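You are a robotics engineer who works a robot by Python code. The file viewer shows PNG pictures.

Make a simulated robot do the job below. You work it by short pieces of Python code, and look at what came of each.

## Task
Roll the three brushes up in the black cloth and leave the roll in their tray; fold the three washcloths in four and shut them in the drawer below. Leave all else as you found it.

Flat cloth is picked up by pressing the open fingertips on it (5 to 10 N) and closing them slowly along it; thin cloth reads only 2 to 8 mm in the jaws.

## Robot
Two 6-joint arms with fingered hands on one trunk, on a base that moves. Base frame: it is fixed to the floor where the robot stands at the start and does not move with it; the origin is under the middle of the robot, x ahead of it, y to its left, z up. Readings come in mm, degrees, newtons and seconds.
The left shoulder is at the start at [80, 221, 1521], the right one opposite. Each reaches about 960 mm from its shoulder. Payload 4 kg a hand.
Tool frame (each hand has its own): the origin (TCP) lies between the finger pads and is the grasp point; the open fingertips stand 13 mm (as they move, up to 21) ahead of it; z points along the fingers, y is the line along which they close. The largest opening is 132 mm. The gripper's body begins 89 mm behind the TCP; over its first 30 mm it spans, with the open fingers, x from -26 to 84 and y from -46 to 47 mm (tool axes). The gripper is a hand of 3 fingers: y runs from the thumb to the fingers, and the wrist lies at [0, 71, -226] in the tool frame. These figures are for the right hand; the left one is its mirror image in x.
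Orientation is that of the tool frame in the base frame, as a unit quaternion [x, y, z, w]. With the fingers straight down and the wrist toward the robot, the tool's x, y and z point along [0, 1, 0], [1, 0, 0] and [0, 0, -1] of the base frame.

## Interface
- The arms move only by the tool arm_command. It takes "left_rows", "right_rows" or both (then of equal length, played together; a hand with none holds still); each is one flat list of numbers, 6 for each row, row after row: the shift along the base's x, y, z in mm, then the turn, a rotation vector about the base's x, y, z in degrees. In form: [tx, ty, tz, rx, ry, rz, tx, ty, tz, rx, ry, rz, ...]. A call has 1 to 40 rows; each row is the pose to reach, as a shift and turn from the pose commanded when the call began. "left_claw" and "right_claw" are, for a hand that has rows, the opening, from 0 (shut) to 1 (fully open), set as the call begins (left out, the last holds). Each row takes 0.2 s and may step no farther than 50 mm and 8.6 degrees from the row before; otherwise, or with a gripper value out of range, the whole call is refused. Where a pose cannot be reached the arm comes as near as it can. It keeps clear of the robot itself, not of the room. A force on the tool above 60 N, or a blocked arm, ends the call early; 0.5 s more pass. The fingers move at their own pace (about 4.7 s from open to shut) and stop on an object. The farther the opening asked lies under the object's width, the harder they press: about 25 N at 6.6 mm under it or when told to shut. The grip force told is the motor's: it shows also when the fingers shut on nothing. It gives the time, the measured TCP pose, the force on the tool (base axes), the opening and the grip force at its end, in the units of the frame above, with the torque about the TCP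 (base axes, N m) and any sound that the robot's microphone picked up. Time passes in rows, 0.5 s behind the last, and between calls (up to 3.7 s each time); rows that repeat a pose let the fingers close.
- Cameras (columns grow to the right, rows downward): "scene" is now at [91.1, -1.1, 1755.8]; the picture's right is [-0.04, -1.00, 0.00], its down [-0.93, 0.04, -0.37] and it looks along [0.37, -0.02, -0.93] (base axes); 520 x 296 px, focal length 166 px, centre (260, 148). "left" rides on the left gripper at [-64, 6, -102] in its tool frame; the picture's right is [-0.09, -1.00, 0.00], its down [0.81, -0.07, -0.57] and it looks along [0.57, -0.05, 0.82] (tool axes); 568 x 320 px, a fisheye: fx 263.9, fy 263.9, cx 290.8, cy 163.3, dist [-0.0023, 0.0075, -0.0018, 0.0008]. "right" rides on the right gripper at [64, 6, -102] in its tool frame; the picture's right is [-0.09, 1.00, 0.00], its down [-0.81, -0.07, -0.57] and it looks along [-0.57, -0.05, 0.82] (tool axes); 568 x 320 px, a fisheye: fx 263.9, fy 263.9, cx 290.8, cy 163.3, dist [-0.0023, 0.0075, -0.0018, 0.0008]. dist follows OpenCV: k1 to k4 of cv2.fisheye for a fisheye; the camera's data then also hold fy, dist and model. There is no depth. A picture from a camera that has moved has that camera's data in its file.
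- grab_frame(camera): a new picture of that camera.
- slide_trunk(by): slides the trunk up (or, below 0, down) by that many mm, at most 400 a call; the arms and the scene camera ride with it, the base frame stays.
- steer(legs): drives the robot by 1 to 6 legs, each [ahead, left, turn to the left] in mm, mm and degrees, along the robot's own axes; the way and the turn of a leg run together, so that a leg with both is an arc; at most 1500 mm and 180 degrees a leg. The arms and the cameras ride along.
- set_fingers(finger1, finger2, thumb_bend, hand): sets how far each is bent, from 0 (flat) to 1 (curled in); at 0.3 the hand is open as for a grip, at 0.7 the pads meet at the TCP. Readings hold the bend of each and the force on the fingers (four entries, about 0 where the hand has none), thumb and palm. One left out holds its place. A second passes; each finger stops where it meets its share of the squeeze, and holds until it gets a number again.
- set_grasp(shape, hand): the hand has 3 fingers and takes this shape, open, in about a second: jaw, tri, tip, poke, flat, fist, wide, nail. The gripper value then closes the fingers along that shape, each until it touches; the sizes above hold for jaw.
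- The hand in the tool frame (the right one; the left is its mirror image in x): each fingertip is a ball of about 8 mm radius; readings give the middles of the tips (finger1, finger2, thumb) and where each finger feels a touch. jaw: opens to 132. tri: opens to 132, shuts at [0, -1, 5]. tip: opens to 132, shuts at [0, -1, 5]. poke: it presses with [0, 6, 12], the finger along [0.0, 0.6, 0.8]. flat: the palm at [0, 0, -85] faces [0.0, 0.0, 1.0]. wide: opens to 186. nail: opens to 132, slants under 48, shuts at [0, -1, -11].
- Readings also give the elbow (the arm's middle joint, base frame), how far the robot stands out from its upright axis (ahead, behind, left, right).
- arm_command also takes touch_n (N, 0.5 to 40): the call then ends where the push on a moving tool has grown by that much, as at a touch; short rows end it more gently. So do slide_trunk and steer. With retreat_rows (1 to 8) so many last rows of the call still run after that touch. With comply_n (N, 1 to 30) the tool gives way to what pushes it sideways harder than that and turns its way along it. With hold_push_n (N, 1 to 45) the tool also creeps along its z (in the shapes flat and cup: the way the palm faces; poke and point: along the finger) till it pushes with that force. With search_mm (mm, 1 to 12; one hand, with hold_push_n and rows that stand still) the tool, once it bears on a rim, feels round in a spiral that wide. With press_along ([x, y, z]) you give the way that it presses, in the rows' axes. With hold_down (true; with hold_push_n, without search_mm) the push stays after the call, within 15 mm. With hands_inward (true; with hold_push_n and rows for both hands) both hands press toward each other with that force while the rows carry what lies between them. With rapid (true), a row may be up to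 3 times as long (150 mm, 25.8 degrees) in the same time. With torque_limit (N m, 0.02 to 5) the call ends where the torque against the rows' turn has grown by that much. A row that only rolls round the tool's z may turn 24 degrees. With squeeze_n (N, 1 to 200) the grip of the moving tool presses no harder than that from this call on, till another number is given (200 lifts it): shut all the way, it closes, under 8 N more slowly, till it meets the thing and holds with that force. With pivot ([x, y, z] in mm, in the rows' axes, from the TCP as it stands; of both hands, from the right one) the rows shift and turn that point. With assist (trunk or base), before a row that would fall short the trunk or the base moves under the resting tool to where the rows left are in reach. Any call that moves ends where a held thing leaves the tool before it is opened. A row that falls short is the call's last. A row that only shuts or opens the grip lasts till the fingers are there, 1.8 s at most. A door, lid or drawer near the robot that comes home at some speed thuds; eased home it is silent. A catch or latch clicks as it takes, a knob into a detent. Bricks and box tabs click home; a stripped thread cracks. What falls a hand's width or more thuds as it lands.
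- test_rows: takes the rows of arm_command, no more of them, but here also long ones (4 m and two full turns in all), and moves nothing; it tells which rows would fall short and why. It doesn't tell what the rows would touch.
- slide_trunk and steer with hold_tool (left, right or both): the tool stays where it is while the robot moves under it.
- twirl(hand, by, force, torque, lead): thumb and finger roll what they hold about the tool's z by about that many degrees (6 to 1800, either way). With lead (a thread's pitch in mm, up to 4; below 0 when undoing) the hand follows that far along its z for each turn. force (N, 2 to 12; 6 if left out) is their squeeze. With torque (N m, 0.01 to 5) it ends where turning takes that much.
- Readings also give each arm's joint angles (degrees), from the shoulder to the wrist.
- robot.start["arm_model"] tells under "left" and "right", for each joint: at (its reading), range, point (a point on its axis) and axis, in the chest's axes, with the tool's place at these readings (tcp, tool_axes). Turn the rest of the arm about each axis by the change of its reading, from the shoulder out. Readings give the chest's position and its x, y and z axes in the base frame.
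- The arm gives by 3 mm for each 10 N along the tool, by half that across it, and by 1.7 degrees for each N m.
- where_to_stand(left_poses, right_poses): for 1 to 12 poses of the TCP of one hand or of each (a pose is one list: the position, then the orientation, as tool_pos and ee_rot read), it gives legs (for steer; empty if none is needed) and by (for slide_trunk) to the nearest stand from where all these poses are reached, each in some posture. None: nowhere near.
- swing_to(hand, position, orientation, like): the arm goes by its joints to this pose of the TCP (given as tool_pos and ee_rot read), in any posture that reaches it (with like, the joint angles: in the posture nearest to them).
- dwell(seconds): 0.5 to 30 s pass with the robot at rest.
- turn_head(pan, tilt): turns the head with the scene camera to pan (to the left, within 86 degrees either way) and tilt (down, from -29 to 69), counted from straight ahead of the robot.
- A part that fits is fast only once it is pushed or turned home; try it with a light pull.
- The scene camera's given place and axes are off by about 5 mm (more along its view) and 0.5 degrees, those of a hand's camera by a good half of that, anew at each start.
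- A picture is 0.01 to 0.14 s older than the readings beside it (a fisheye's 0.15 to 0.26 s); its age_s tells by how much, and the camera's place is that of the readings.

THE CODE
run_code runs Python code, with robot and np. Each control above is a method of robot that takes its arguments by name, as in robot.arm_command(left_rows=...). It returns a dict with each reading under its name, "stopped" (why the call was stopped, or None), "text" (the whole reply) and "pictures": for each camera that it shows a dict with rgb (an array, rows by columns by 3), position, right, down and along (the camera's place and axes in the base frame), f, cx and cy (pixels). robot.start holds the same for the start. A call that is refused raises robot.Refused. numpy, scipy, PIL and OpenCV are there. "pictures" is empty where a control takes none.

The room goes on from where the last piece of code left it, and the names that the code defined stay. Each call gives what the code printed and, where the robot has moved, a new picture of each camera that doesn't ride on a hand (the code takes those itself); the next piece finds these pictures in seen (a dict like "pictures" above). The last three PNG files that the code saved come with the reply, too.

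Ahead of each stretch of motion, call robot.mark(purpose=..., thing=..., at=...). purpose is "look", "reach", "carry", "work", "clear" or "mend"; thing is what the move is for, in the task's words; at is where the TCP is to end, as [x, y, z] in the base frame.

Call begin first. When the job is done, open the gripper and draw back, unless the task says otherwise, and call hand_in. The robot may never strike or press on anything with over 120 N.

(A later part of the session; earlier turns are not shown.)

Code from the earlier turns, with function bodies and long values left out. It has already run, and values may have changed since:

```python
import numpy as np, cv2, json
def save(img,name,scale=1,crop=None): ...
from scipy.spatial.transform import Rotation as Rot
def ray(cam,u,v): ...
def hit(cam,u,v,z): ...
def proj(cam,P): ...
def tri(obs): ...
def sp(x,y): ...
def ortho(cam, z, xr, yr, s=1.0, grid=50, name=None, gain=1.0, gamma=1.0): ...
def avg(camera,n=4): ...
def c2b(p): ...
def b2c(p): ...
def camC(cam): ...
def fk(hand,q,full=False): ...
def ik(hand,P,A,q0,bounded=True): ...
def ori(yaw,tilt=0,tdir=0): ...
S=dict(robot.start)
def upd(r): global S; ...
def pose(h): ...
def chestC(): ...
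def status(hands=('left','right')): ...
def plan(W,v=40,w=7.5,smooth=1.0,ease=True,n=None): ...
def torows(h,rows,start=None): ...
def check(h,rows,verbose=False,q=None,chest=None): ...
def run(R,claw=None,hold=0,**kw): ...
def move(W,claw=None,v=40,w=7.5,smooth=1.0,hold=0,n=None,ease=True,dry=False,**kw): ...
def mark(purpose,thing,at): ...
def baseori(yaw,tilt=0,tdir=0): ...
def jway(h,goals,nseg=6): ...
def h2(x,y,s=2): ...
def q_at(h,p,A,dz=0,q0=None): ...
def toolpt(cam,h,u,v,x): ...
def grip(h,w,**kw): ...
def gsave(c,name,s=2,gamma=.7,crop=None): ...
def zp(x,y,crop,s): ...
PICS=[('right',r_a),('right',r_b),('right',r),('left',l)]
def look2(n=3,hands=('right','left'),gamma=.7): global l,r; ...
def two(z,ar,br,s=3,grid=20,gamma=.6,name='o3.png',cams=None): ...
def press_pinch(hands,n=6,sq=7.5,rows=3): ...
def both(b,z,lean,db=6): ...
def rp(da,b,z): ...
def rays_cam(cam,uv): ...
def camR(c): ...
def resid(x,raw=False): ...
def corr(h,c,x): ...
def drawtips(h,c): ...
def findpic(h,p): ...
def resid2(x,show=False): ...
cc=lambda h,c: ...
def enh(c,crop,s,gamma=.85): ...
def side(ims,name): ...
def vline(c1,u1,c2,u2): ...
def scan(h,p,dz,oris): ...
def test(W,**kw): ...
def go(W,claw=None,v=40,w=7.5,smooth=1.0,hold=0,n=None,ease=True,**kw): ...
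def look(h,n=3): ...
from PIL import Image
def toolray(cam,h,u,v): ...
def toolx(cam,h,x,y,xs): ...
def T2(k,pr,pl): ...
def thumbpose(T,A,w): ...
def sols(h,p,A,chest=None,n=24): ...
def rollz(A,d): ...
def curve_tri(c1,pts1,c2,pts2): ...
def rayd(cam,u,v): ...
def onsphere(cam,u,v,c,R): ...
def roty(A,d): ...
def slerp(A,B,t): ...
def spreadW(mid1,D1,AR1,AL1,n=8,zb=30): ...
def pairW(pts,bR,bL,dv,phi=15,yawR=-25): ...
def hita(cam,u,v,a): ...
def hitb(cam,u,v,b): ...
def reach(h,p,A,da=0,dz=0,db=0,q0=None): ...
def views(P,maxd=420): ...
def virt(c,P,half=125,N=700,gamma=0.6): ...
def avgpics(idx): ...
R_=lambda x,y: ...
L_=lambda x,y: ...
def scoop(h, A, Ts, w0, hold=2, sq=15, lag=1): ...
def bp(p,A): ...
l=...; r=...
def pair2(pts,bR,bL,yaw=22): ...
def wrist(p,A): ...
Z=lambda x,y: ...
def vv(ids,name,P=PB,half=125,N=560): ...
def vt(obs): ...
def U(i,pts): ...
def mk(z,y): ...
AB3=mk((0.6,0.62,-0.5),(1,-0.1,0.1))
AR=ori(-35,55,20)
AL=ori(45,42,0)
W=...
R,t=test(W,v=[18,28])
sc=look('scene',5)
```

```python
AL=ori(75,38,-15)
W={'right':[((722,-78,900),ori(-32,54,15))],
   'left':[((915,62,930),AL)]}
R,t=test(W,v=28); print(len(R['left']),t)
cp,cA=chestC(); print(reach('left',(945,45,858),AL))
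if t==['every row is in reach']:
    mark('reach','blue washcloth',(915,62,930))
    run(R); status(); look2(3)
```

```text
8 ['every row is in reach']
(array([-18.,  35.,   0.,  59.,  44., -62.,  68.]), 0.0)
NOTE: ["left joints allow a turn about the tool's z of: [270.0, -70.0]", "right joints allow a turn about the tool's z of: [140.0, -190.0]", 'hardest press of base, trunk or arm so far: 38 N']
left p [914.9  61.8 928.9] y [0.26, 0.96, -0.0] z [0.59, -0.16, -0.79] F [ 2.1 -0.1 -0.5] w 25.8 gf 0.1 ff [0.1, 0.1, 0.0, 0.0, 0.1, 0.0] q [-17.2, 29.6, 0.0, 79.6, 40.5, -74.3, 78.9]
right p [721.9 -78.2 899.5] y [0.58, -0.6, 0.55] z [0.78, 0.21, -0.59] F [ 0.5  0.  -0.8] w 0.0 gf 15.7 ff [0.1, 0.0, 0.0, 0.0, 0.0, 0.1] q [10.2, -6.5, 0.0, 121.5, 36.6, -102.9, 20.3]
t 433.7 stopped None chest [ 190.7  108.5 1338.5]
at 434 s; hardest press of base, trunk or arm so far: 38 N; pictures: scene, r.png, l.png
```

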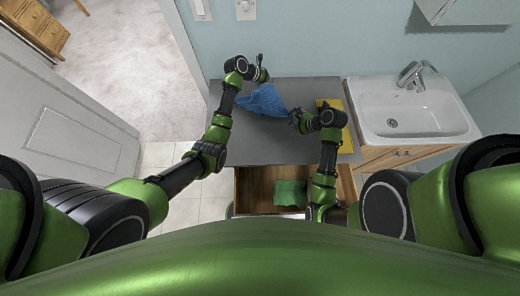

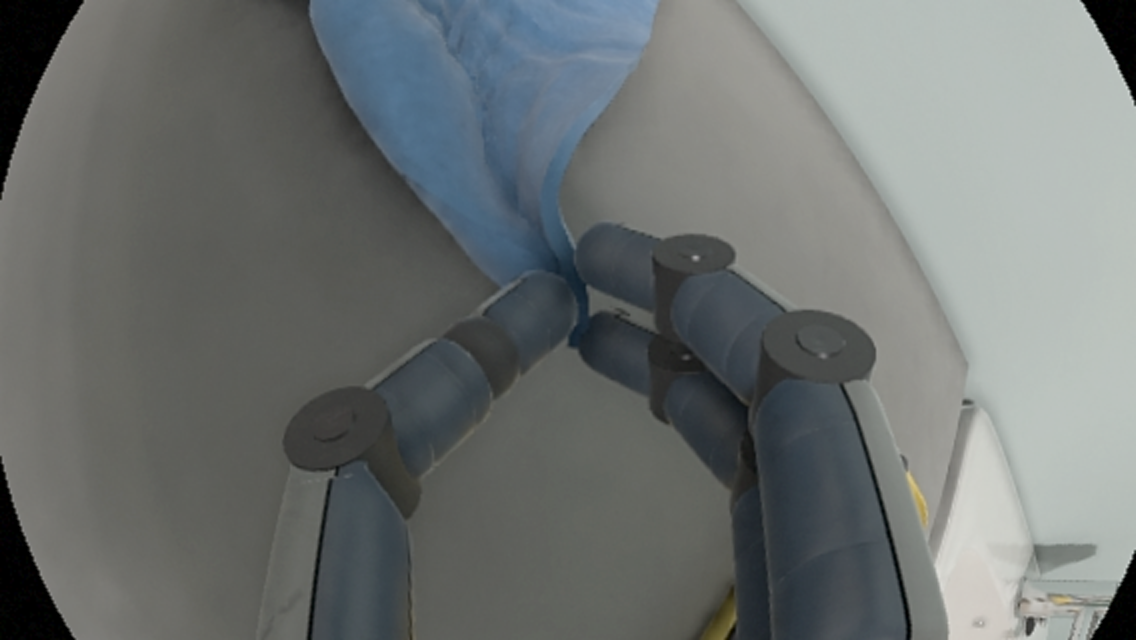

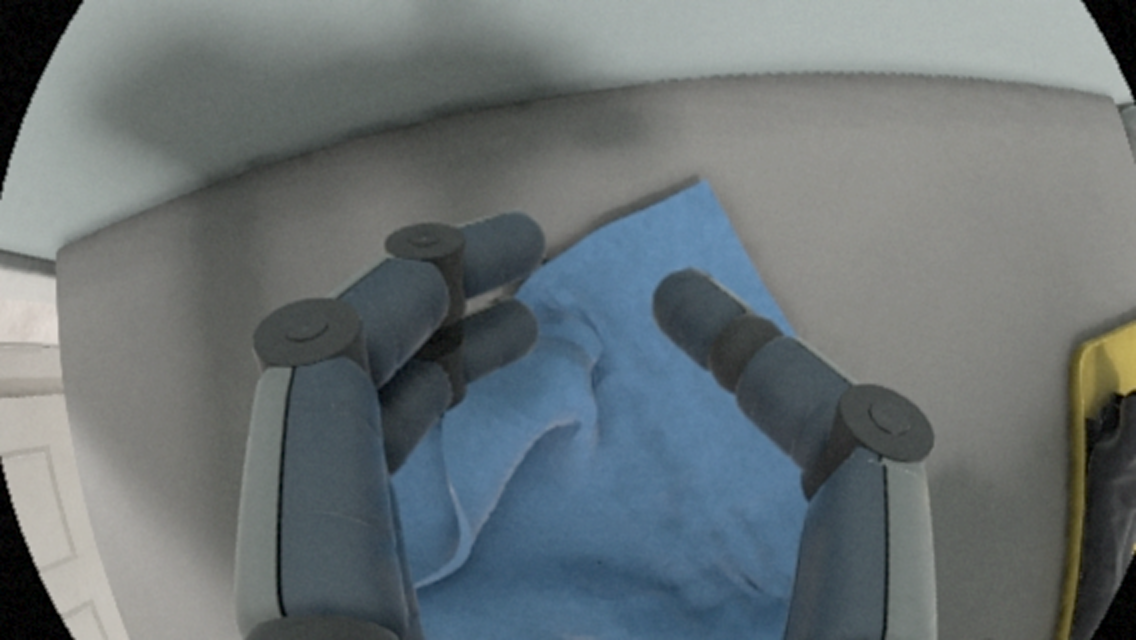

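```python
for z in (845,849): print(z,hit(l,707/2,180/2,z),hit(l,610/2,225/2,z),hit(l,760/2,275/2,z))
ortho(l,846,(880,1020),(-60,120),5,20,'o.png',gamma=0.7)
c153=PICS[153][1]; c154=PICS[154][1]; c152=PICS[152][1]
print(c153['pose'],c154['pose'][0])
print('green corner',hit(c153,(840-568)/1.,(783-640),846))
ortho(c153,846,(930,1030),(-170,-60),5,20,'a.png',gamma=0.6)
```

```text
845 [963.8  -4.1 845. ] [951.1  40.7 845. ] [920.3 -17.7 845. ]
849 [962.7  -2.5 849. ] [950.2  41.3 849. ] [920.  -15.9 849. ]
(array([ 985.7, -109.5,  861.7]), array([[-0.8,  0. ,  0.6],
       [ 0.1,  1. ,  0.1],
       [-0.6,  0.1, -0.8]])) [ 982.4 -116.5  861.4]
green corner [991.2 -95.5 846. ]
at 434 s; hardest press of base, trunk or arm so far: 38 N; pictures: o.png, a.png
```

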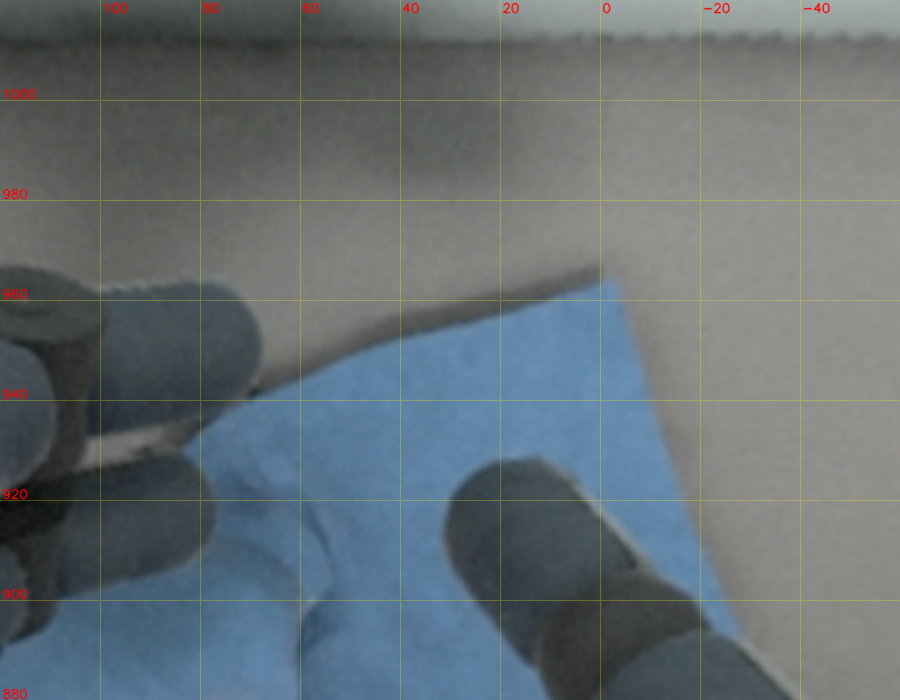

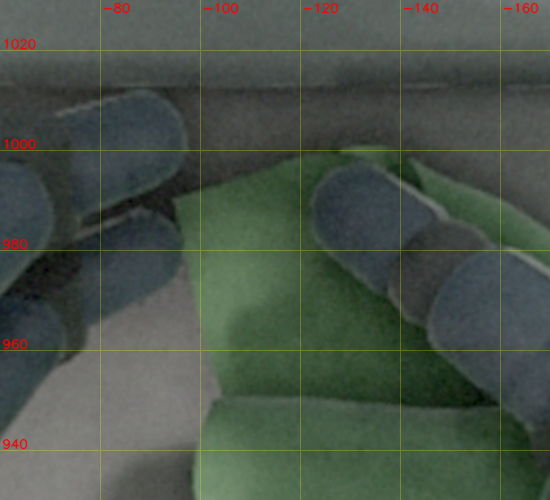

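```python
print(S['left_fingertips'],S['left_gripper_width'])
tips=np.array(S['left_fingertips'],float)
def pinchA(az,tilt,yz):
    y=np.array([np.cos(np.radians(az)),np.sin(np.radians(az)),0]); 
    A=ori(az,tilt,az-90)
    ax=np.cross(y,[0,0,1.]); return Rot.from_rotvec(ax*np.arcsin(yz)).as_matrix()@A
T0=np.array([963.5,-3.7,0]); e1=np.array([np.cos(np.radians(105)),np.sin(np.radians(105)),0]); e2=np.array([np.cos(np.radians(197)),np.sin(np.radians(197)),0])
cp,cA=chestC()
for az,tilt,yz in [(50,24,.15),(52,22,.14),(55,20,.13)]:
    A=pinchA(az,tilt,yz); P=tips@A.T
    f=P[np.argmin(P[:2,2])]; t_=P[2]
    M=np.array([e1[:2],e2[:2]]).T
    cf=np.linalg.solve(M,f[:2]); ct=np.linalg.solve(M,t_[:2])
    c=np.array([0.5-ct[0],0.5-cf[1]])   # centres half a mm inside the edges
    p=T0+np.r_[M@c,0]; p[2]=844+8-min(f[2],t_[2])
    print(az,tilt,np.round(p,1),'finger',np.round(c+cf,1),'thumb',np.round(c+ct,1),'z',np.round(P[:,2],1),reach('left',p,A),np.round(wrist(p,A)))
```

```text
[[-12.4, 21.4, 4.4], [11.7, 21.2, 5.0], [-0.8, -21.9, 3.7]] 25.8
50 24 [946.6   5.7 858.3] finger [33.4  0.5] thumb [ 0.5 29.9] z [ 4.2 -6.  -6.3] (array([-20.,  63.,   0.,  12.,  40., -71.,  48.]), 3.5) [ 901.   95. 1073.]
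52 22 [947.4   6.5 858.2] finger [34.6  0.5] thumb [ 0.5 28.6] z [ 3.6 -6.  -6.2] (array([-21.,  63.,   0.,  12.,  39., -70.,  51.]), 6.6) [ 906.   91. 1076.]
55 20 [948.6   7.6 858. ] finger [36.2  0.5] thumb [ 0.5 26.5] z [ 2.9 -5.9 -6. ] (array([-21.,  63.,   0.,  12.,  39., -70.,  55.]), 9.4) [ 910.   87. 1078.]
at 434 s; hardest press of base, trunk or arm so far: 38 N; pictures: none, as the robot has not moved
```

```python
def wedge(az,tilt,yz,ins=0.5):
    A=pinchA(az,tilt,yz); P=tips@A.T
    f=P[np.argmin(P[:2,2])]; t_=P[2]
    M=np.array([e1[:2],e2[:2]]).T
    cf=np.linalg.solve(M,f[:2]); ct=np.linalg.solve(M,t_[:2])
    c=np.array([ins-ct[0],ins-cf[1]])
    p=T0+np.r_[M@c,0]; p[2]=844+8-min(f[2],t_[2])
    print(az,tilt,np.round(p,1),'finger',np.round(c+cf,1),'thumb',np.round(c+ct,1),'z',np.round(P[:,2],1),reach('left',p-[0,0,3],A),np.round(wrist(p,A)))
    return p,A
for a_ in [(52,27,.17),(54,27,.17),(56,26,.17),(54,29,.18)]: wedge(*a_)
```

```text
52 27 [946.7   6.4 858.6] finger [34.2  0.5] thumb [ 0.5 29. ] z [ 5.3 -6.  -6.6] (array([-20.,  55.,   0.,  26.,  39., -73.,  51.]), 0.0) [ 888.   98. 1069.]
54 27 [947.3   7.1 858.6] finger [35.2  0.5] thumb [ 0.5 27.8] z [ 5.3 -6.  -6.6] (array([-21.,  54.,   0.,  28.,  38., -72.,  54.]), 0.0) [ 885.   96. 1069.]
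56 26 [947.9   7.8 858.7] finger [36.3  0.5] thumb [ 0.5 26.4] z [ 5.1 -5.9 -6.7] (array([-21.,  55.,   0.,  27.,  38., -71.,  56.]), 0.0) [ 886.   93. 1071.]
54 29 [946.9   7.1 858.7] finger [35.   0.5] thumb [ 0.5 28. ] z [ 6.  -6.1 -6.7] (array([-21.,  51.,   0.,  34.,  38., -73.,  54.]), 0.0) [ 878.   99. 1066.]
at 434 s; hardest press of base, trunk or arm so far: 38 N; pictures: none, as the robot has not moved
```

```python
pL,AL=wedge(53,27,.17,ins=1.0)
mark('reach','blue washcloth',pL)
go({'left':[(pL+[-4,8,28],AL),(pL+[0,0,2],AL)]},v=[28,13],smooth=0.7)
status(['left']); look2(3,('left',))
```

```text
53 27 [946.4   7.1 858.6] finger [35.2  1. ] thumb [ 1.  28.9] z [ 5.3 -6.  -6.6] (array([-21.,  54.,   0.,  28.,  39., -73.,  53.]), 0.0) [ 886.   97. 1069.]
NOTE: ["left joints allow a turn about the tool's z of: [10.0, -100.0]", 'hardest press of base, trunk or arm so far: 38 N']
left p [947.1   7.1 861.2] y [0.59, 0.79, 0.17] z [0.46, -0.15, -0.88] F [ 1.9  0.6 -0.2] w 25.8 gf 0.1 ff [0.0, 0.1, 0.0, 0.0, 0.1, 0.0] q [-20.7, 52.6, 0.0, 32.3, 38.0, -74.9, 54.7]
t 435.9 stopped None chest [ 191.2  108.3 1338.5]
at 436 s; hardest press of base, trunk or arm so far: 38 N; pictures: scene, l.png
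```

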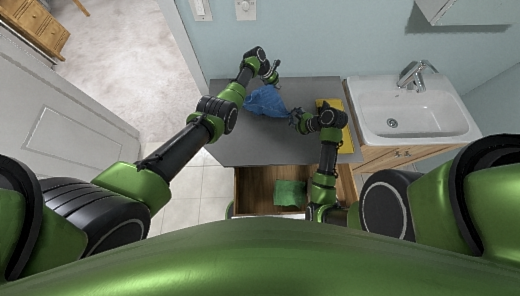

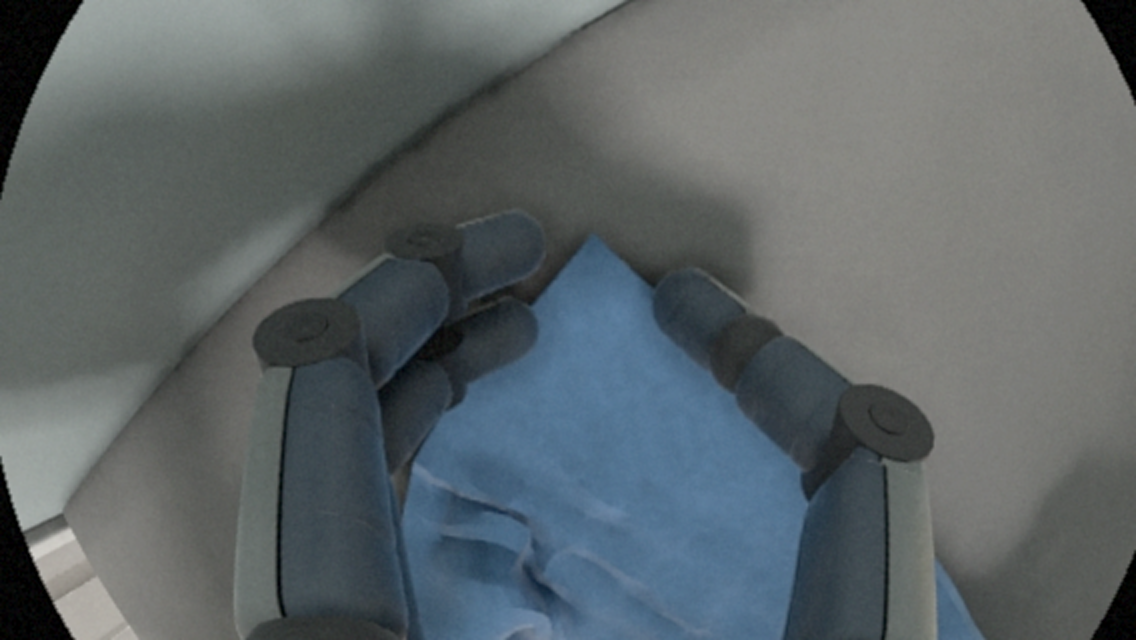

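```python
run({'left':[pose('left')]*3},hold_push_n=5,press_along=[0,0,-1])
print(pose('left')[0],b2c(S['left_force']),S['left_finger forces'])
run({'left':[pose('left')]*4},claw={'left':0},hold_push_n=5,press_along=[0,0,-1],squeeze_n=7.5)
status(['left']); look2(3,('left',))
```

```text
NOTE: ['left_mean force: [1.43, 0.35, 2.69]', 'left_touch: [-, -, [5.2, -22.9, 13.7]]', 'right_mean force: [0.25, 0.23, -0.76]', "left joints allow a turn about the tool's z of: [10.0, -100.0]", 'hardest press of base, trunk or arm so far: 38 N']
[946.6   6.6 858.7] [ 1.1 -0.7  5.4] [0.1, 0.0, 0.1, 0.0, 4.5, 0.1]
NOTE: ['left_mean force: [1.85, 2.14, 5.23]', 'right_mean force: [0.47, 0.35, -0.84]', "left joints allow a turn about the tool's z of: [10.0, -100.0]", 'hardest press of base, trunk or arm so far: 38 N']
left p [947.4   8.1 857.8] y [0.59, 0.79, 0.17] z [0.46, -0.15, -0.88] F [2.3 1.5 5.2] w 0.0 gf 7.5 ff [0.0, 0.2, 0.0, 0.0, 0.0, 0.0] q [-20.7, 53.0, 0.0, 30.9, 38.0, -74.1, 53.9]
t 439.5 stopped None chest [ 190.5  108.6 1338.6]
at 440 s; hardest press of base, trunk or arm so far: 38 N; pictures: scene, l.png
```

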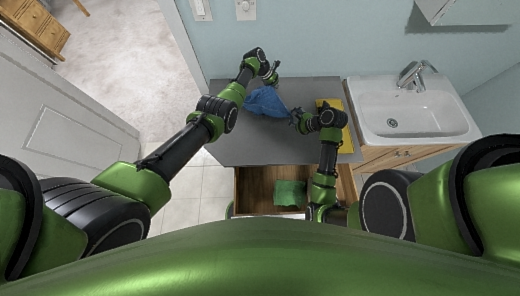

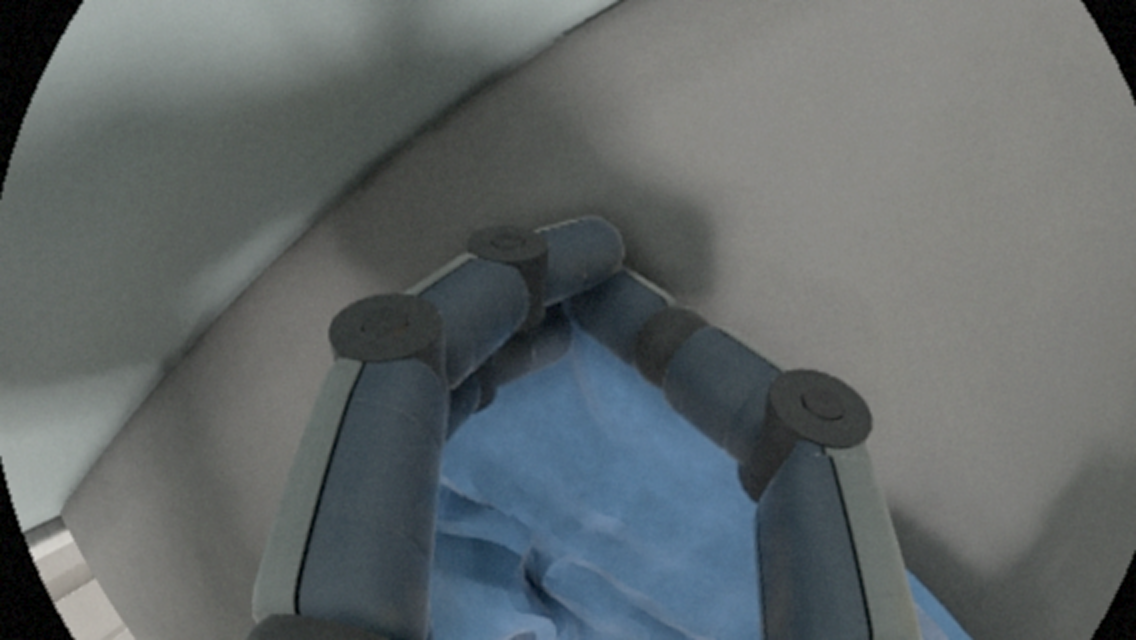

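```python
W={'left':[((938,12,885),AL),((895,60,945),slerp(AL,ori(40,60,-10),0.3))],
   'right':[((722,-76,910),pose('right')[1]),((716,-66,945),ori(-30,58,12))]}
R,t=test(W,v=[14,26]); print(len(R['left']),t,[round(np.linalg.norm(a[0]-b[0])) for a,b in zip(R['left'],R['right'])])
if t==['every row is in reach']:
    mark('work','blue washcloth',(895,60,945))
    run(R,squeeze_n=15); status(); look2(3)
```

```text
7 ['every row is in reach'] [243, 238, 233, 228, 224, 220, 219]
NOTE: ["left joints allow a turn about the tool's z of: [250.0, -100.0]", "right joints allow a turn about the tool's z of: [140.0, -200.0]", 'hardest press of base, trunk or arm so far: 38 N']
left p [894.4  59.6 943.5] y [0.58, 0.76, 0.29] z [0.59, -0.15, -0.79] F [ 2.8 -0.6 -1.3] w 0.0 gf 14.9 ff [0.1, 0.0, 0.0, 0.0, 0.1, 0.0] q [-19.1, 32.5, 0.0, 81.0, 32.9, -93.7, 62.9]
right p [716.3 -66.1 944.6] y [0.53, -0.57, 0.63] z [0.83, 0.18, -0.53] F [ 0.1  0.3 -1.6] w 0.0 gf 14.9 ff [0.1, 0.0, 0.0, 0.0, 0.0, 0.0] q [6.7, -7.6, 0.0, 129.5, 33.2, -103.1, 22.8]
t 442.1 stopped None chest [ 190.8  108.6 1338.5]
at 442 s; hardest press of base, trunk or arm so far: 38 N; pictures: scene, r.png, l.png
```

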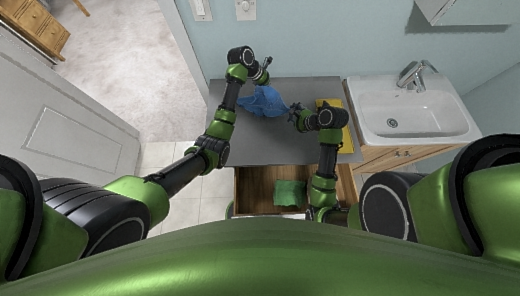

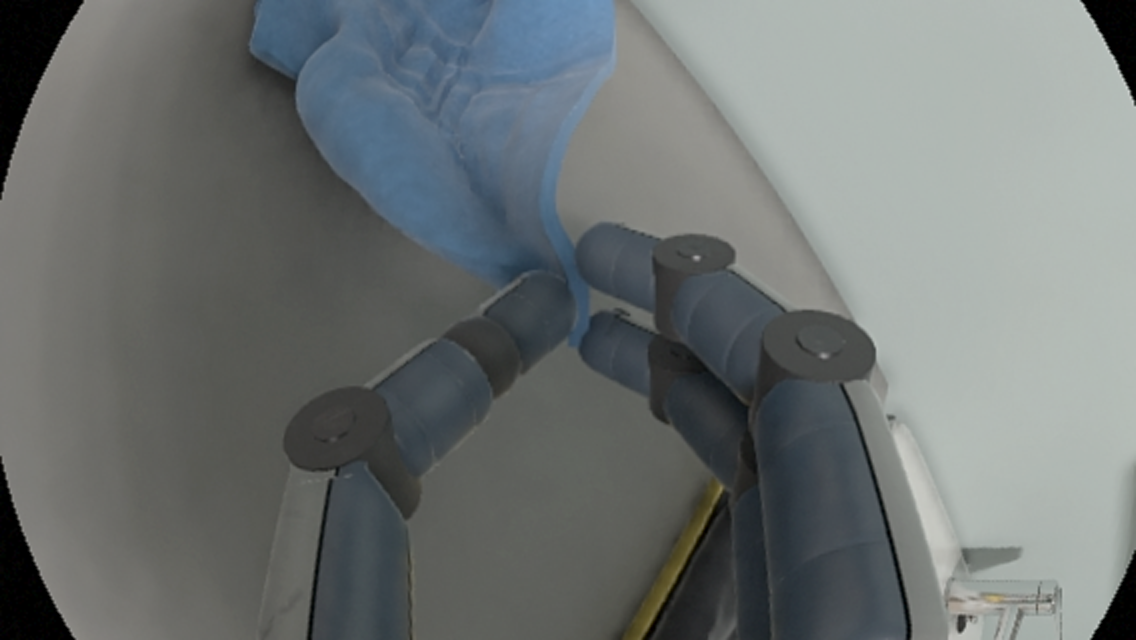

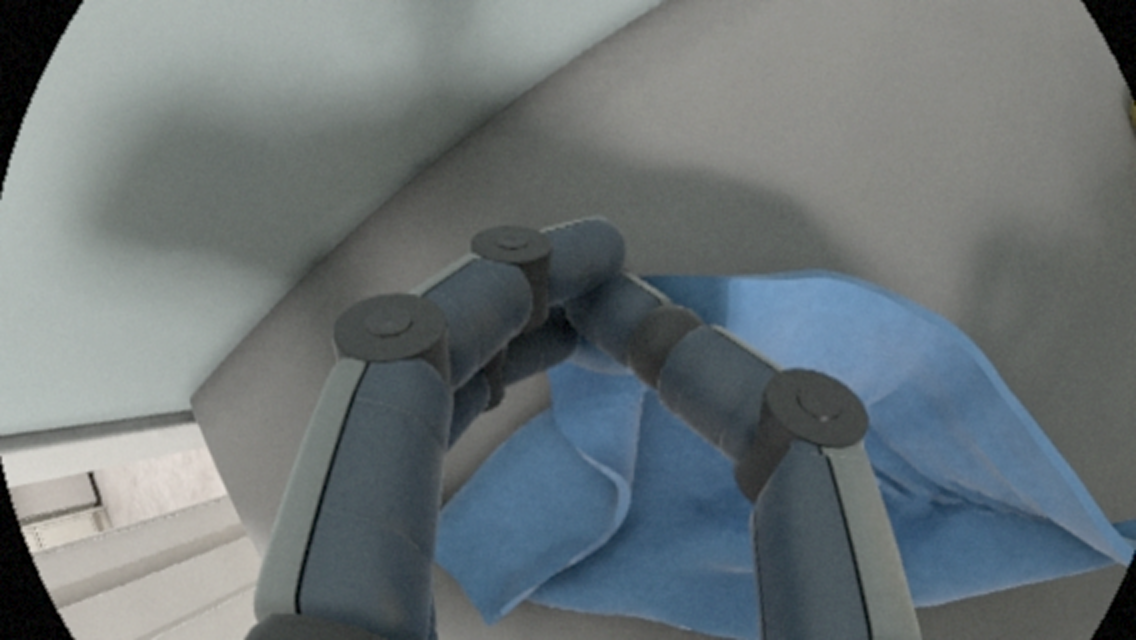

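```python
mark('work','blue washcloth',(690,205,1146))
r_=upd(robot.slide_trunk(by=140)); print(r_['stopped'],chestC()[0])
bR,bL=-22,204
ALh=ori(30,66,-6); ARh=ori(-22,68,5)
W={'left':[((815,160,1130),slerp(pose('left')[1],ALh,0.55)),((690,bL,1148),ALh)],
   'right':[((705,-42,1125),slerp(pose('right')[1],ARh,0.55)),((690,bR,1148),ARh)]}
R,t=test(W,v=32); print(len(R['left']),t,[round(np.linalg.norm(a[0]-b[0])) for a,b in zip(R['left'],R['right'])])
if t==['every row is in reach']:
    run(R); status(); look2(3)
```

```text
None [ 191.2  108.4 1478.2]
10 ['every row is in reach'] [217, 217, 219, 223, 225, 224, 221, 221, 224, 226]
NOTE: ["left joints allow a turn about the tool's z of: [230.0, -110.0]", "right joints allow a turn about the tool's z of: [130.0, -210.0]", 'hardest press of base, trunk or arm so far: 38 N']
left p [ 689.9  204.9 1148.9] y [0.39, 0.55, 0.74] z [0.91, -0.09, -0.41] F [ 4.8 -1.4 -1. ] w 0.0 gf 15.2 ff [0.1, 0.0, 0.0, 0.0, 0.0, 0.1] q [-14.9, -10.9, 0.0, 141.0, 17.5, -95.4, 38.8]
right p [ 690.4  -21.5 1148.6] y [0.37, -0.42, 0.83] z [0.93, 0.08, -0.37] F [ 0.3  0.2 -1.7] w 0.0 gf 15.1 ff [0.0, 0.0, 0.1, 0.0, 0.0, 0.0] q [-9.9, -13.0, 0.0, 142.1, 14.3, -96.2, 27.1]
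t 447.1 stopped None chest [ 189.3  109.2 1478.3]
at 448 s; hardest press of base, trunk or arm so far: 38 N; pictures: scene, r.png, l.png
```

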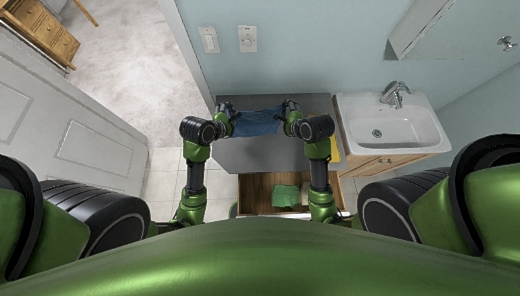

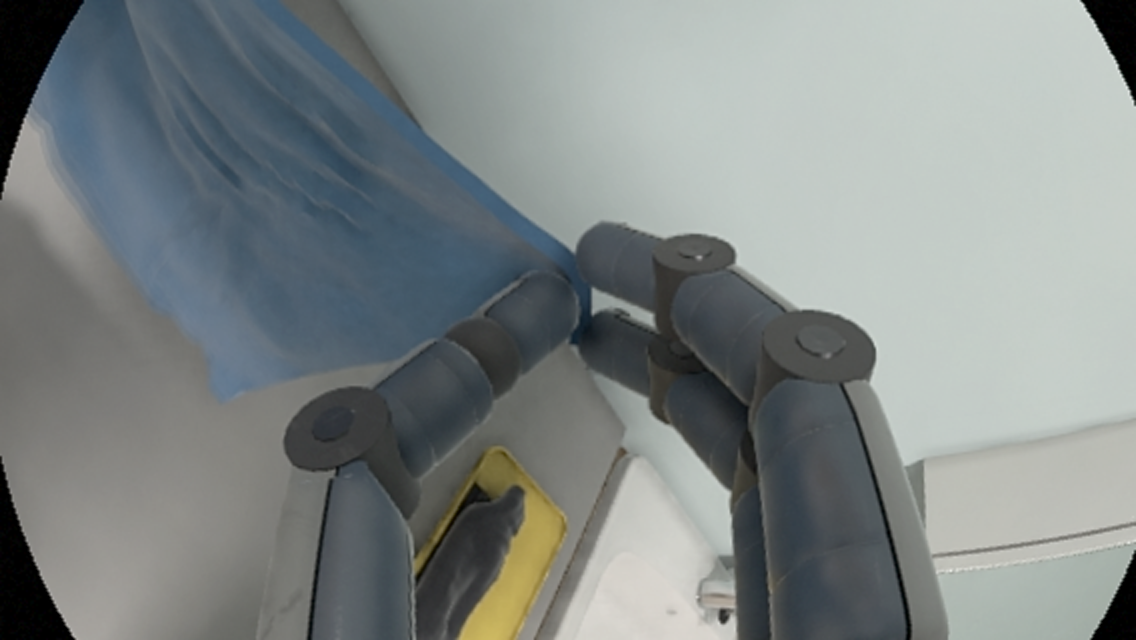

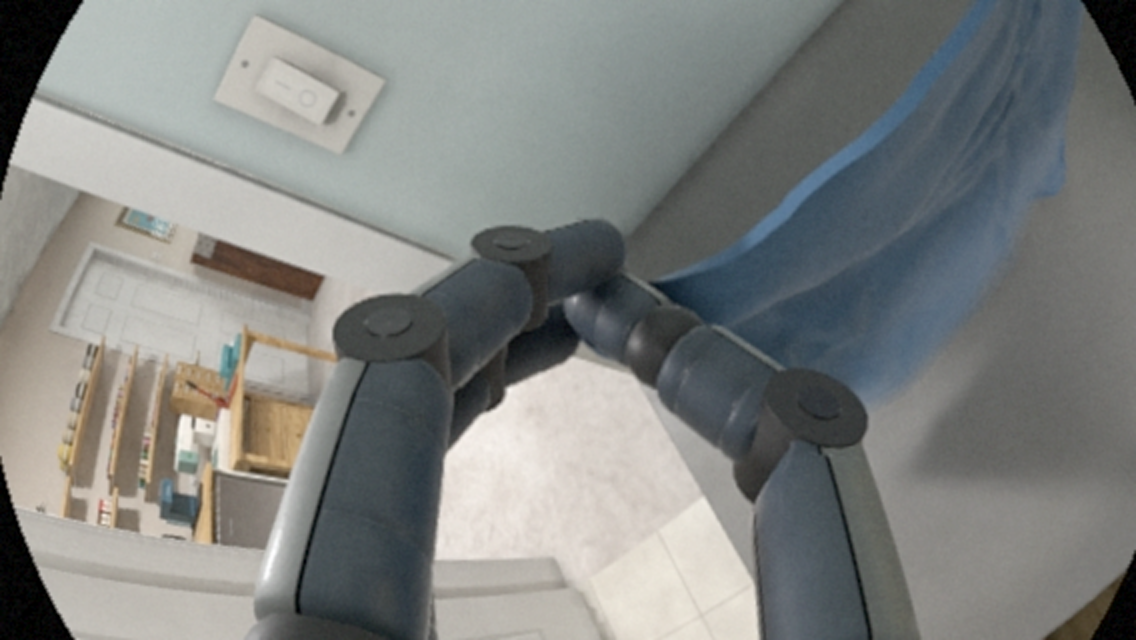

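```python
look2(3)
sc=look('scene',3); Image.fromarray(enh(sc,(190,80,330,170),8,0.7)).save('s.png')
```

```text
at 451 s; hardest press of base, trunk or arm so far: 38 N; pictures: r.png, l.png, s.png
```

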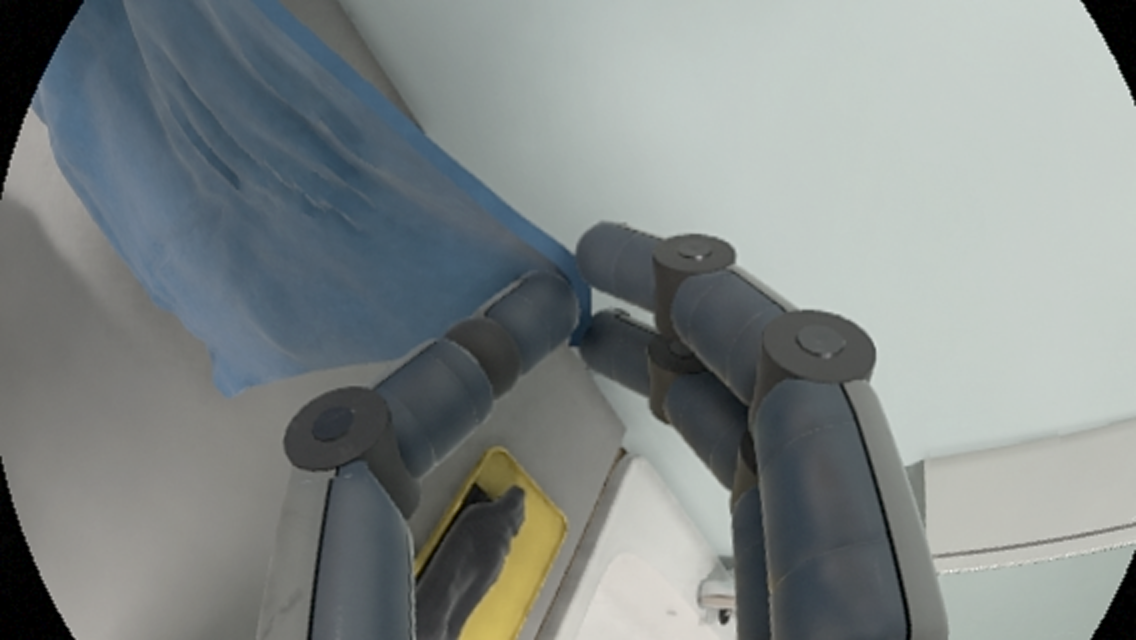

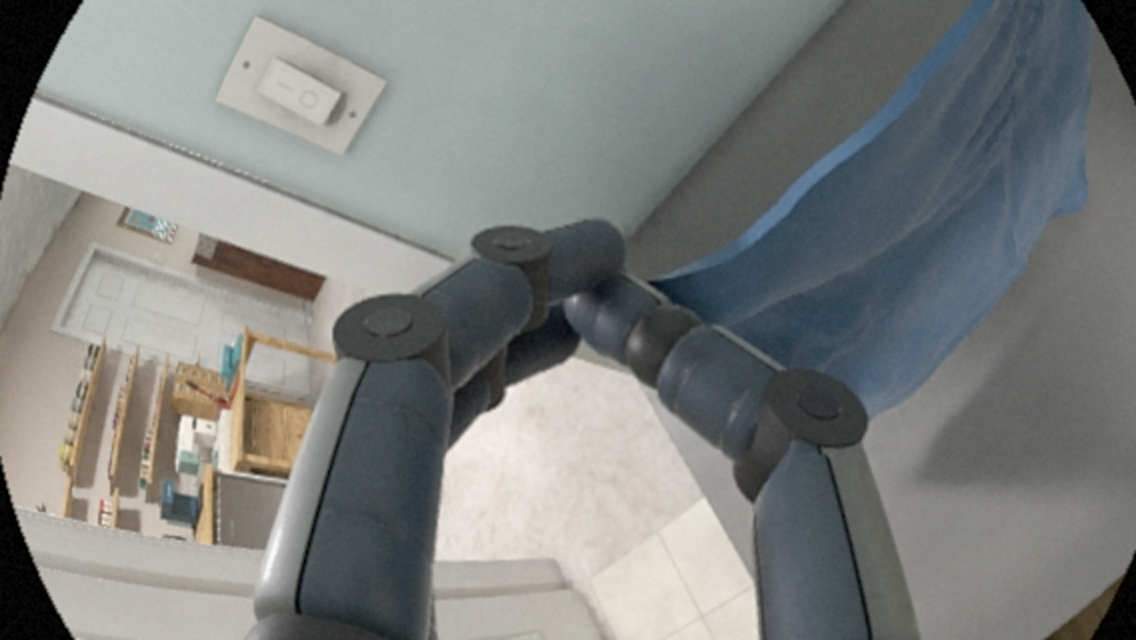

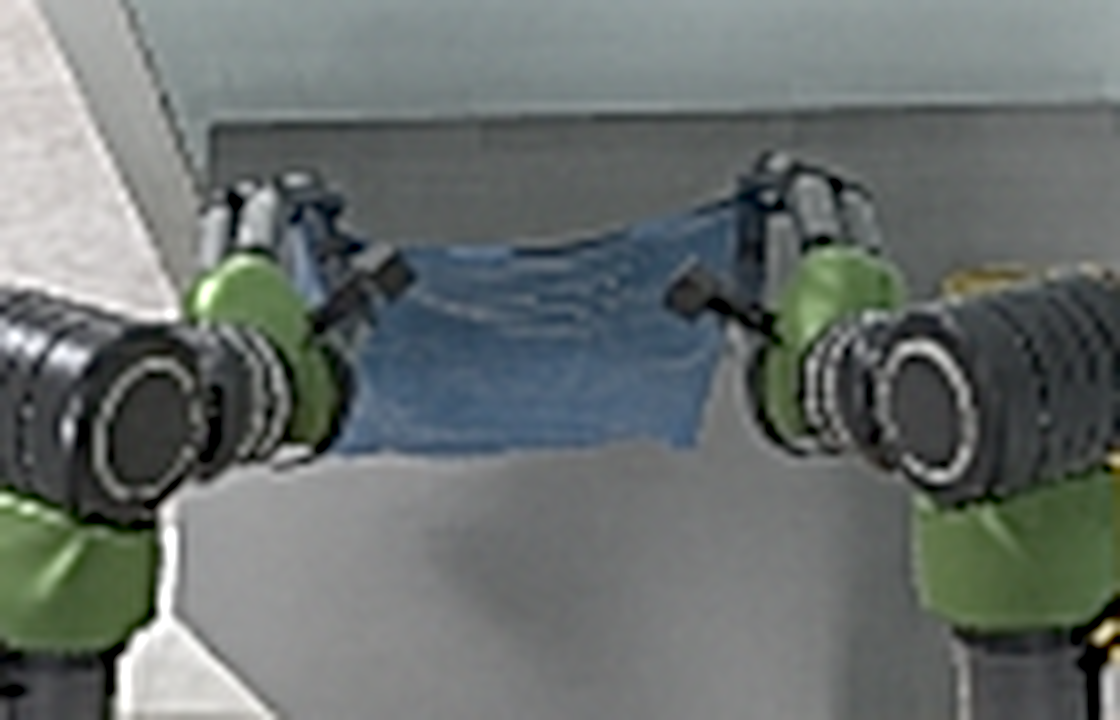

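```python
o,d=ray(sc,190+520/8-.5,80+252/8-.5); print(o+d*(693-o[0])/d[0])
o,d=ray(sc,190+695/8-.5,80+445/8-.5); print(o+d*(693-o[0])/d[0])
F0={h:b2c(S[h+'_force']) for h in('left','right')}
bR,bL=-31,213
go({'left':[((690,bL,1146),ALh)],'right':[((690,bR,1146),ARh)]},n=2)
status(); look2(3)
```

```text
[ 693.    99.9 1113.6]
[693.  -18.2 873.4]
NOTE: ["left joints allow a turn about the tool's z of: [360.0, -290.0]", "right joints allow a turn about the tool's z of: [130.0, -210.0]", 'hardest press of base, trunk or arm so far: 38 N']
left p [ 690.   212.6 1145.9] y [0.39, 0.55, 0.74] z [0.91, -0.1, -0.4] F [ 5.3 -2.2 -1.3] w 0.0 gf 15.1 ff [0.0, 0.0, 0.0, 0.1, 0.0, 0.0] q [-13.2, -11.8, 0.0, 140.9, 18.4, -94.5, 37.1]
right p [ 689.2  -30.8 1145.7] y [0.38, -0.42, 0.82] z [0.92, 0.08, -0.38] F [ 0.3  1.7 -1.3] w 0.0 gf 15.2 ff [0.0, 0.0, 0.0, 0.0, 0.1, 0.0] q [-8.0, -13.3, 0.0, 142.2, 15.3, -96.9, 26.1]
t 451.9 stopped None chest [ 189.2  109.2 1478.2]
at 452 s; hardest press of base, trunk or arm so far: 38 N; pictures: scene, r.png, l.png
```

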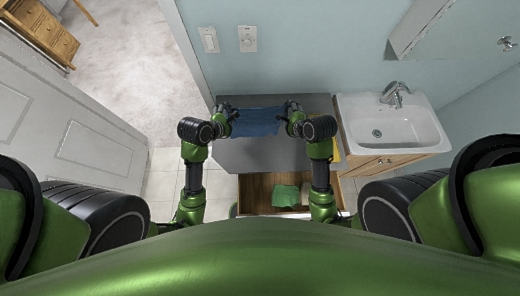

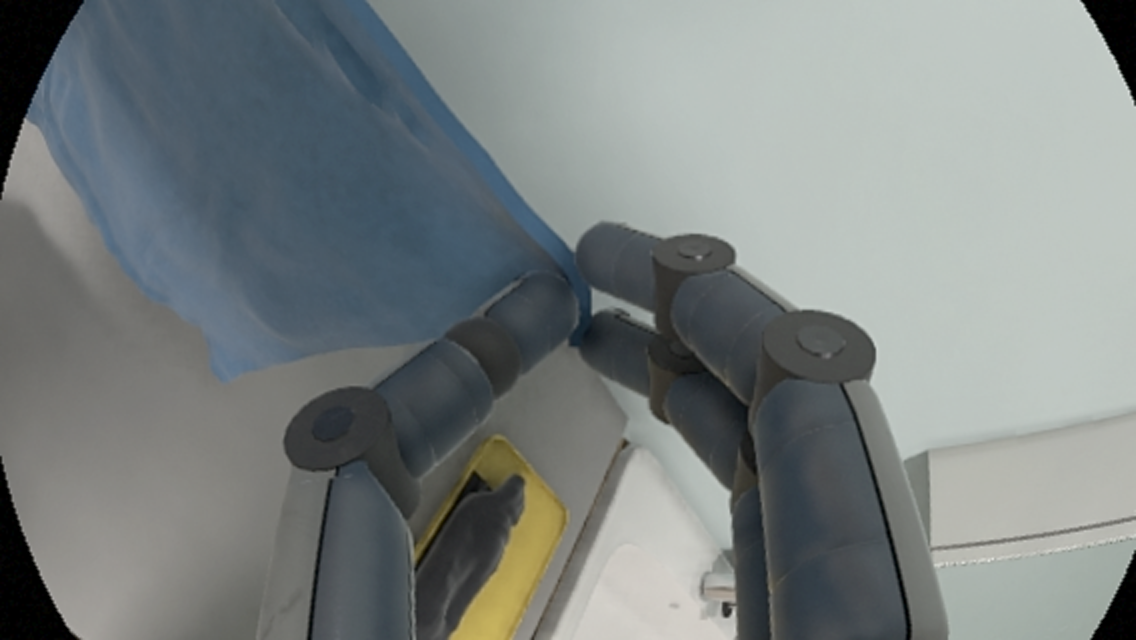

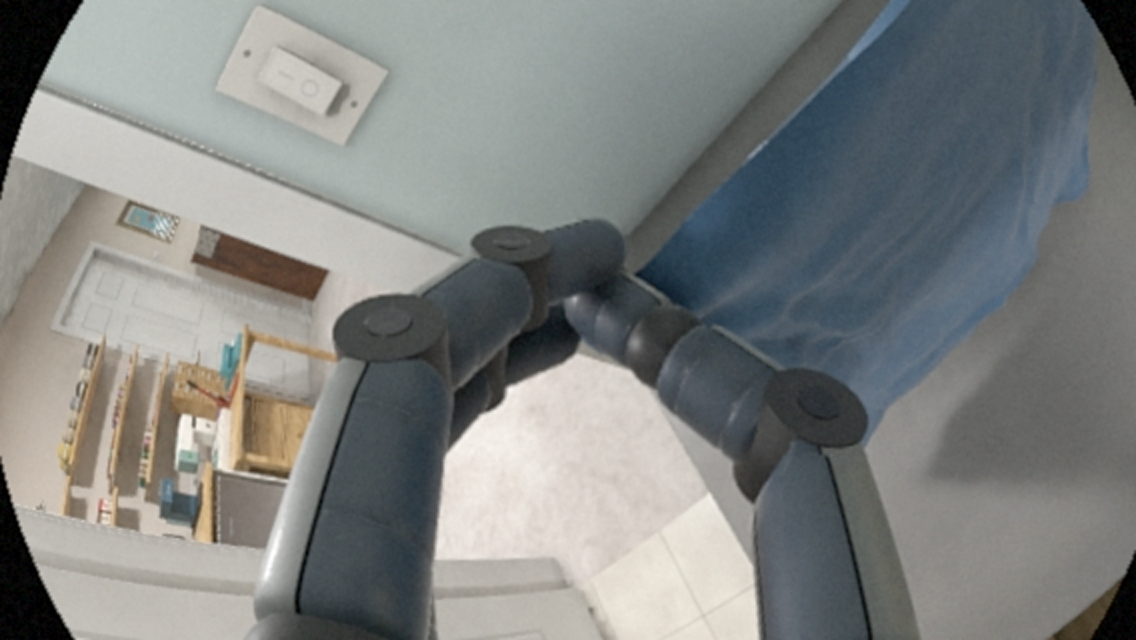

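```python
status(); look2(3)
sc=look('scene',3); Image.fromarray(enh(sc,(190,80,330,170),8,0.7)).save('s.png')
print(tri([(r,225/2,380/2),(l,1088/2,190/2)]))
```

```text
left p [ 690.   212.6 1145.9] y [0.39, 0.55, 0.74] z [0.91, -0.1, -0.4] F [ 5.3 -2.2 -1.3] w 0.0 gf 15.1 ff [0.0, 0.0, 0.0, 0.1, 0.0, 0.0] q [-13.2, -11.8, 0.0, 140.9, 18.4, -94.5, 37.1]
right p [ 689.2  -30.8 1145.7] y [0.38, -0.42, 0.82] z [0.92, 0.08, -0.38] F [ 0.3  1.7 -1.3] w 0.0 gf 15.2 ff [0.0, 0.0, 0.0, 0.0, 0.1, 0.0] q [-8.0, -13.3, 0.0, 142.2, 15.3, -96.9, 26.1]
t 451.9 stopped None chest [ 189.2  109.2 1478.2]
(array([691.4, -14.5, 871.3]), [0.9, 0.9])
at 453 s; hardest press of base, trunk or arm so far: 38 N; pictures: r.png, l.png, s.png
```

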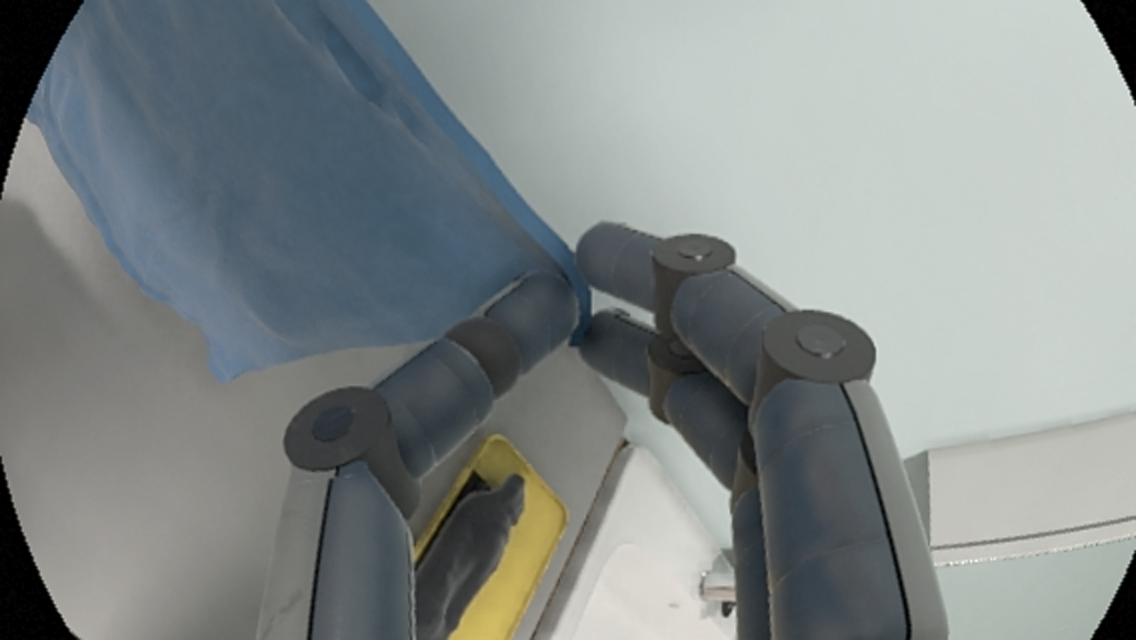

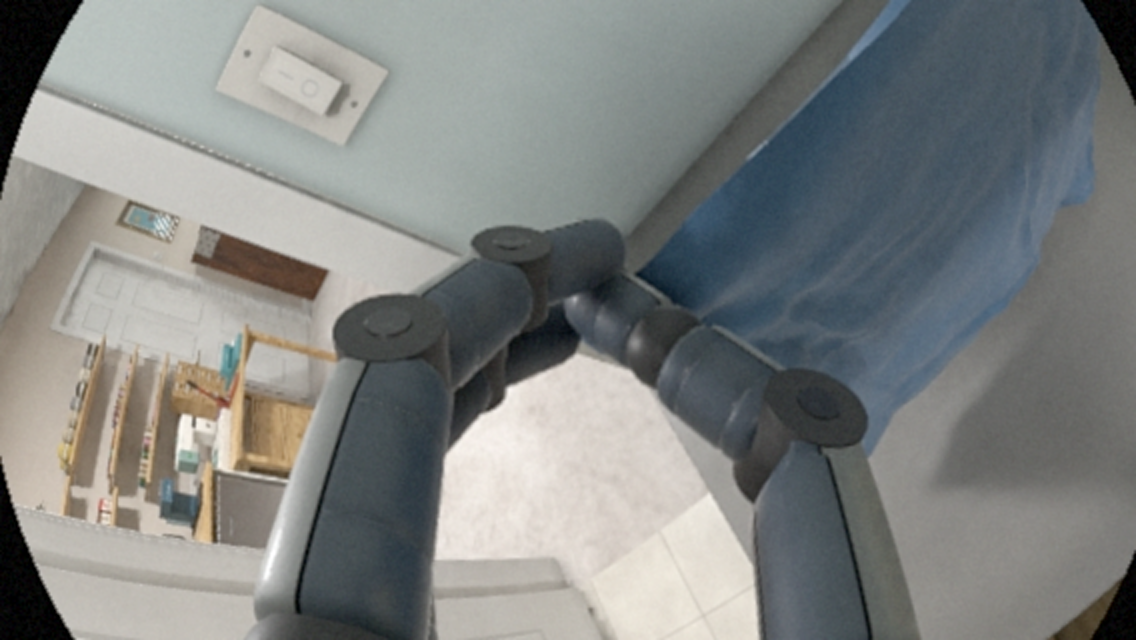

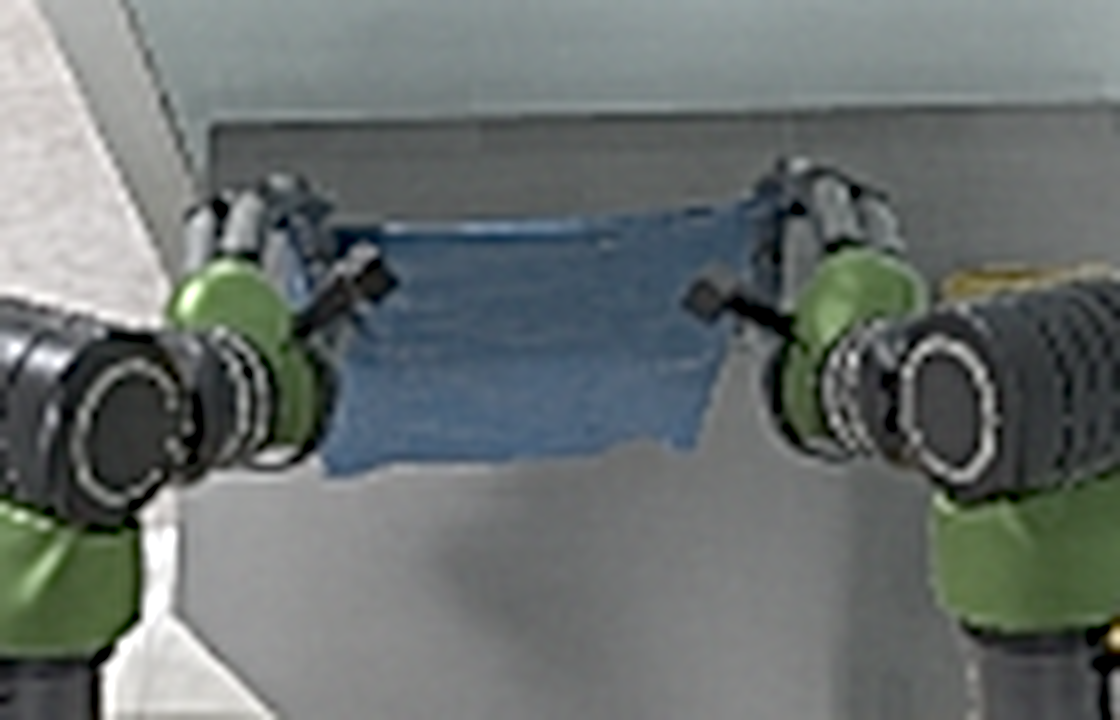

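```python
def pair3(pts,bR,bL,yR=22,yL=30):
    W={'left':[],'right':[]}
    for a,z,tilt in pts:
        W['right'].append((np.array([a,bR,z],float),ori(-yR,tilt,5)))
        W['left'].append((np.array([a,bL,z],float),ori(yL,tilt-2,-6)))
    return W
W=pair3([(692,1114,68),(738,1064,64),(790,1012,60),(843,964,55)],bR,bL)
R,t=test(W,v=[16,22,24,24]); print(len(R['left']),t)
if t==['every row is in reach']:
    mark('work','blue washcloth',(843,bL,964))
    run(R); status(); look2(3)
    sc=look('scene',3); ortho(sc,844,(620,960),(-110,300),2.2,50,'o.png',gamma=0.7)
```

```text
13 ['every row is in reach']
NOTE: ["left joints allow a turn about the tool's z of: [210.0, -120.0]", "right joints allow a turn about the tool's z of: [130.0, -200.0]", 'hardest press of base, trunk or arm so far: 38 N']
left p [842.2 212.8 964.6] y [0.54, 0.54, 0.65] z [0.8, -0.09, -0.6] F [ 3.2 -1.3 -0.9] w 0.0 gf 15.0 ff [0.0, 0.0, 0.0, 0.0, 0.1, 0.0] q [-8.0, 8.4, 0.0, 93.4, 21.9, -82.4, 28.1]
right p [842.9 -30.8 964.1] y [0.55, -0.41, 0.73] z [0.82, 0.08, -0.57] F [-0.2  1.1 -0.7] w 0.0 gf 15.4 ff [0.0, 0.1, 0.0, 0.1, 0.1, 0.0] q [-4.7, 7.4, 0.0, 94.6, 17.3, -83.8, 19.0]
t 456.1 stopped None chest [ 190.5  109.2 1478.3]
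at 456 s; hardest press of base, trunk or arm so far: 38 N; pictures: scene, r.png, l.png, o.png
```

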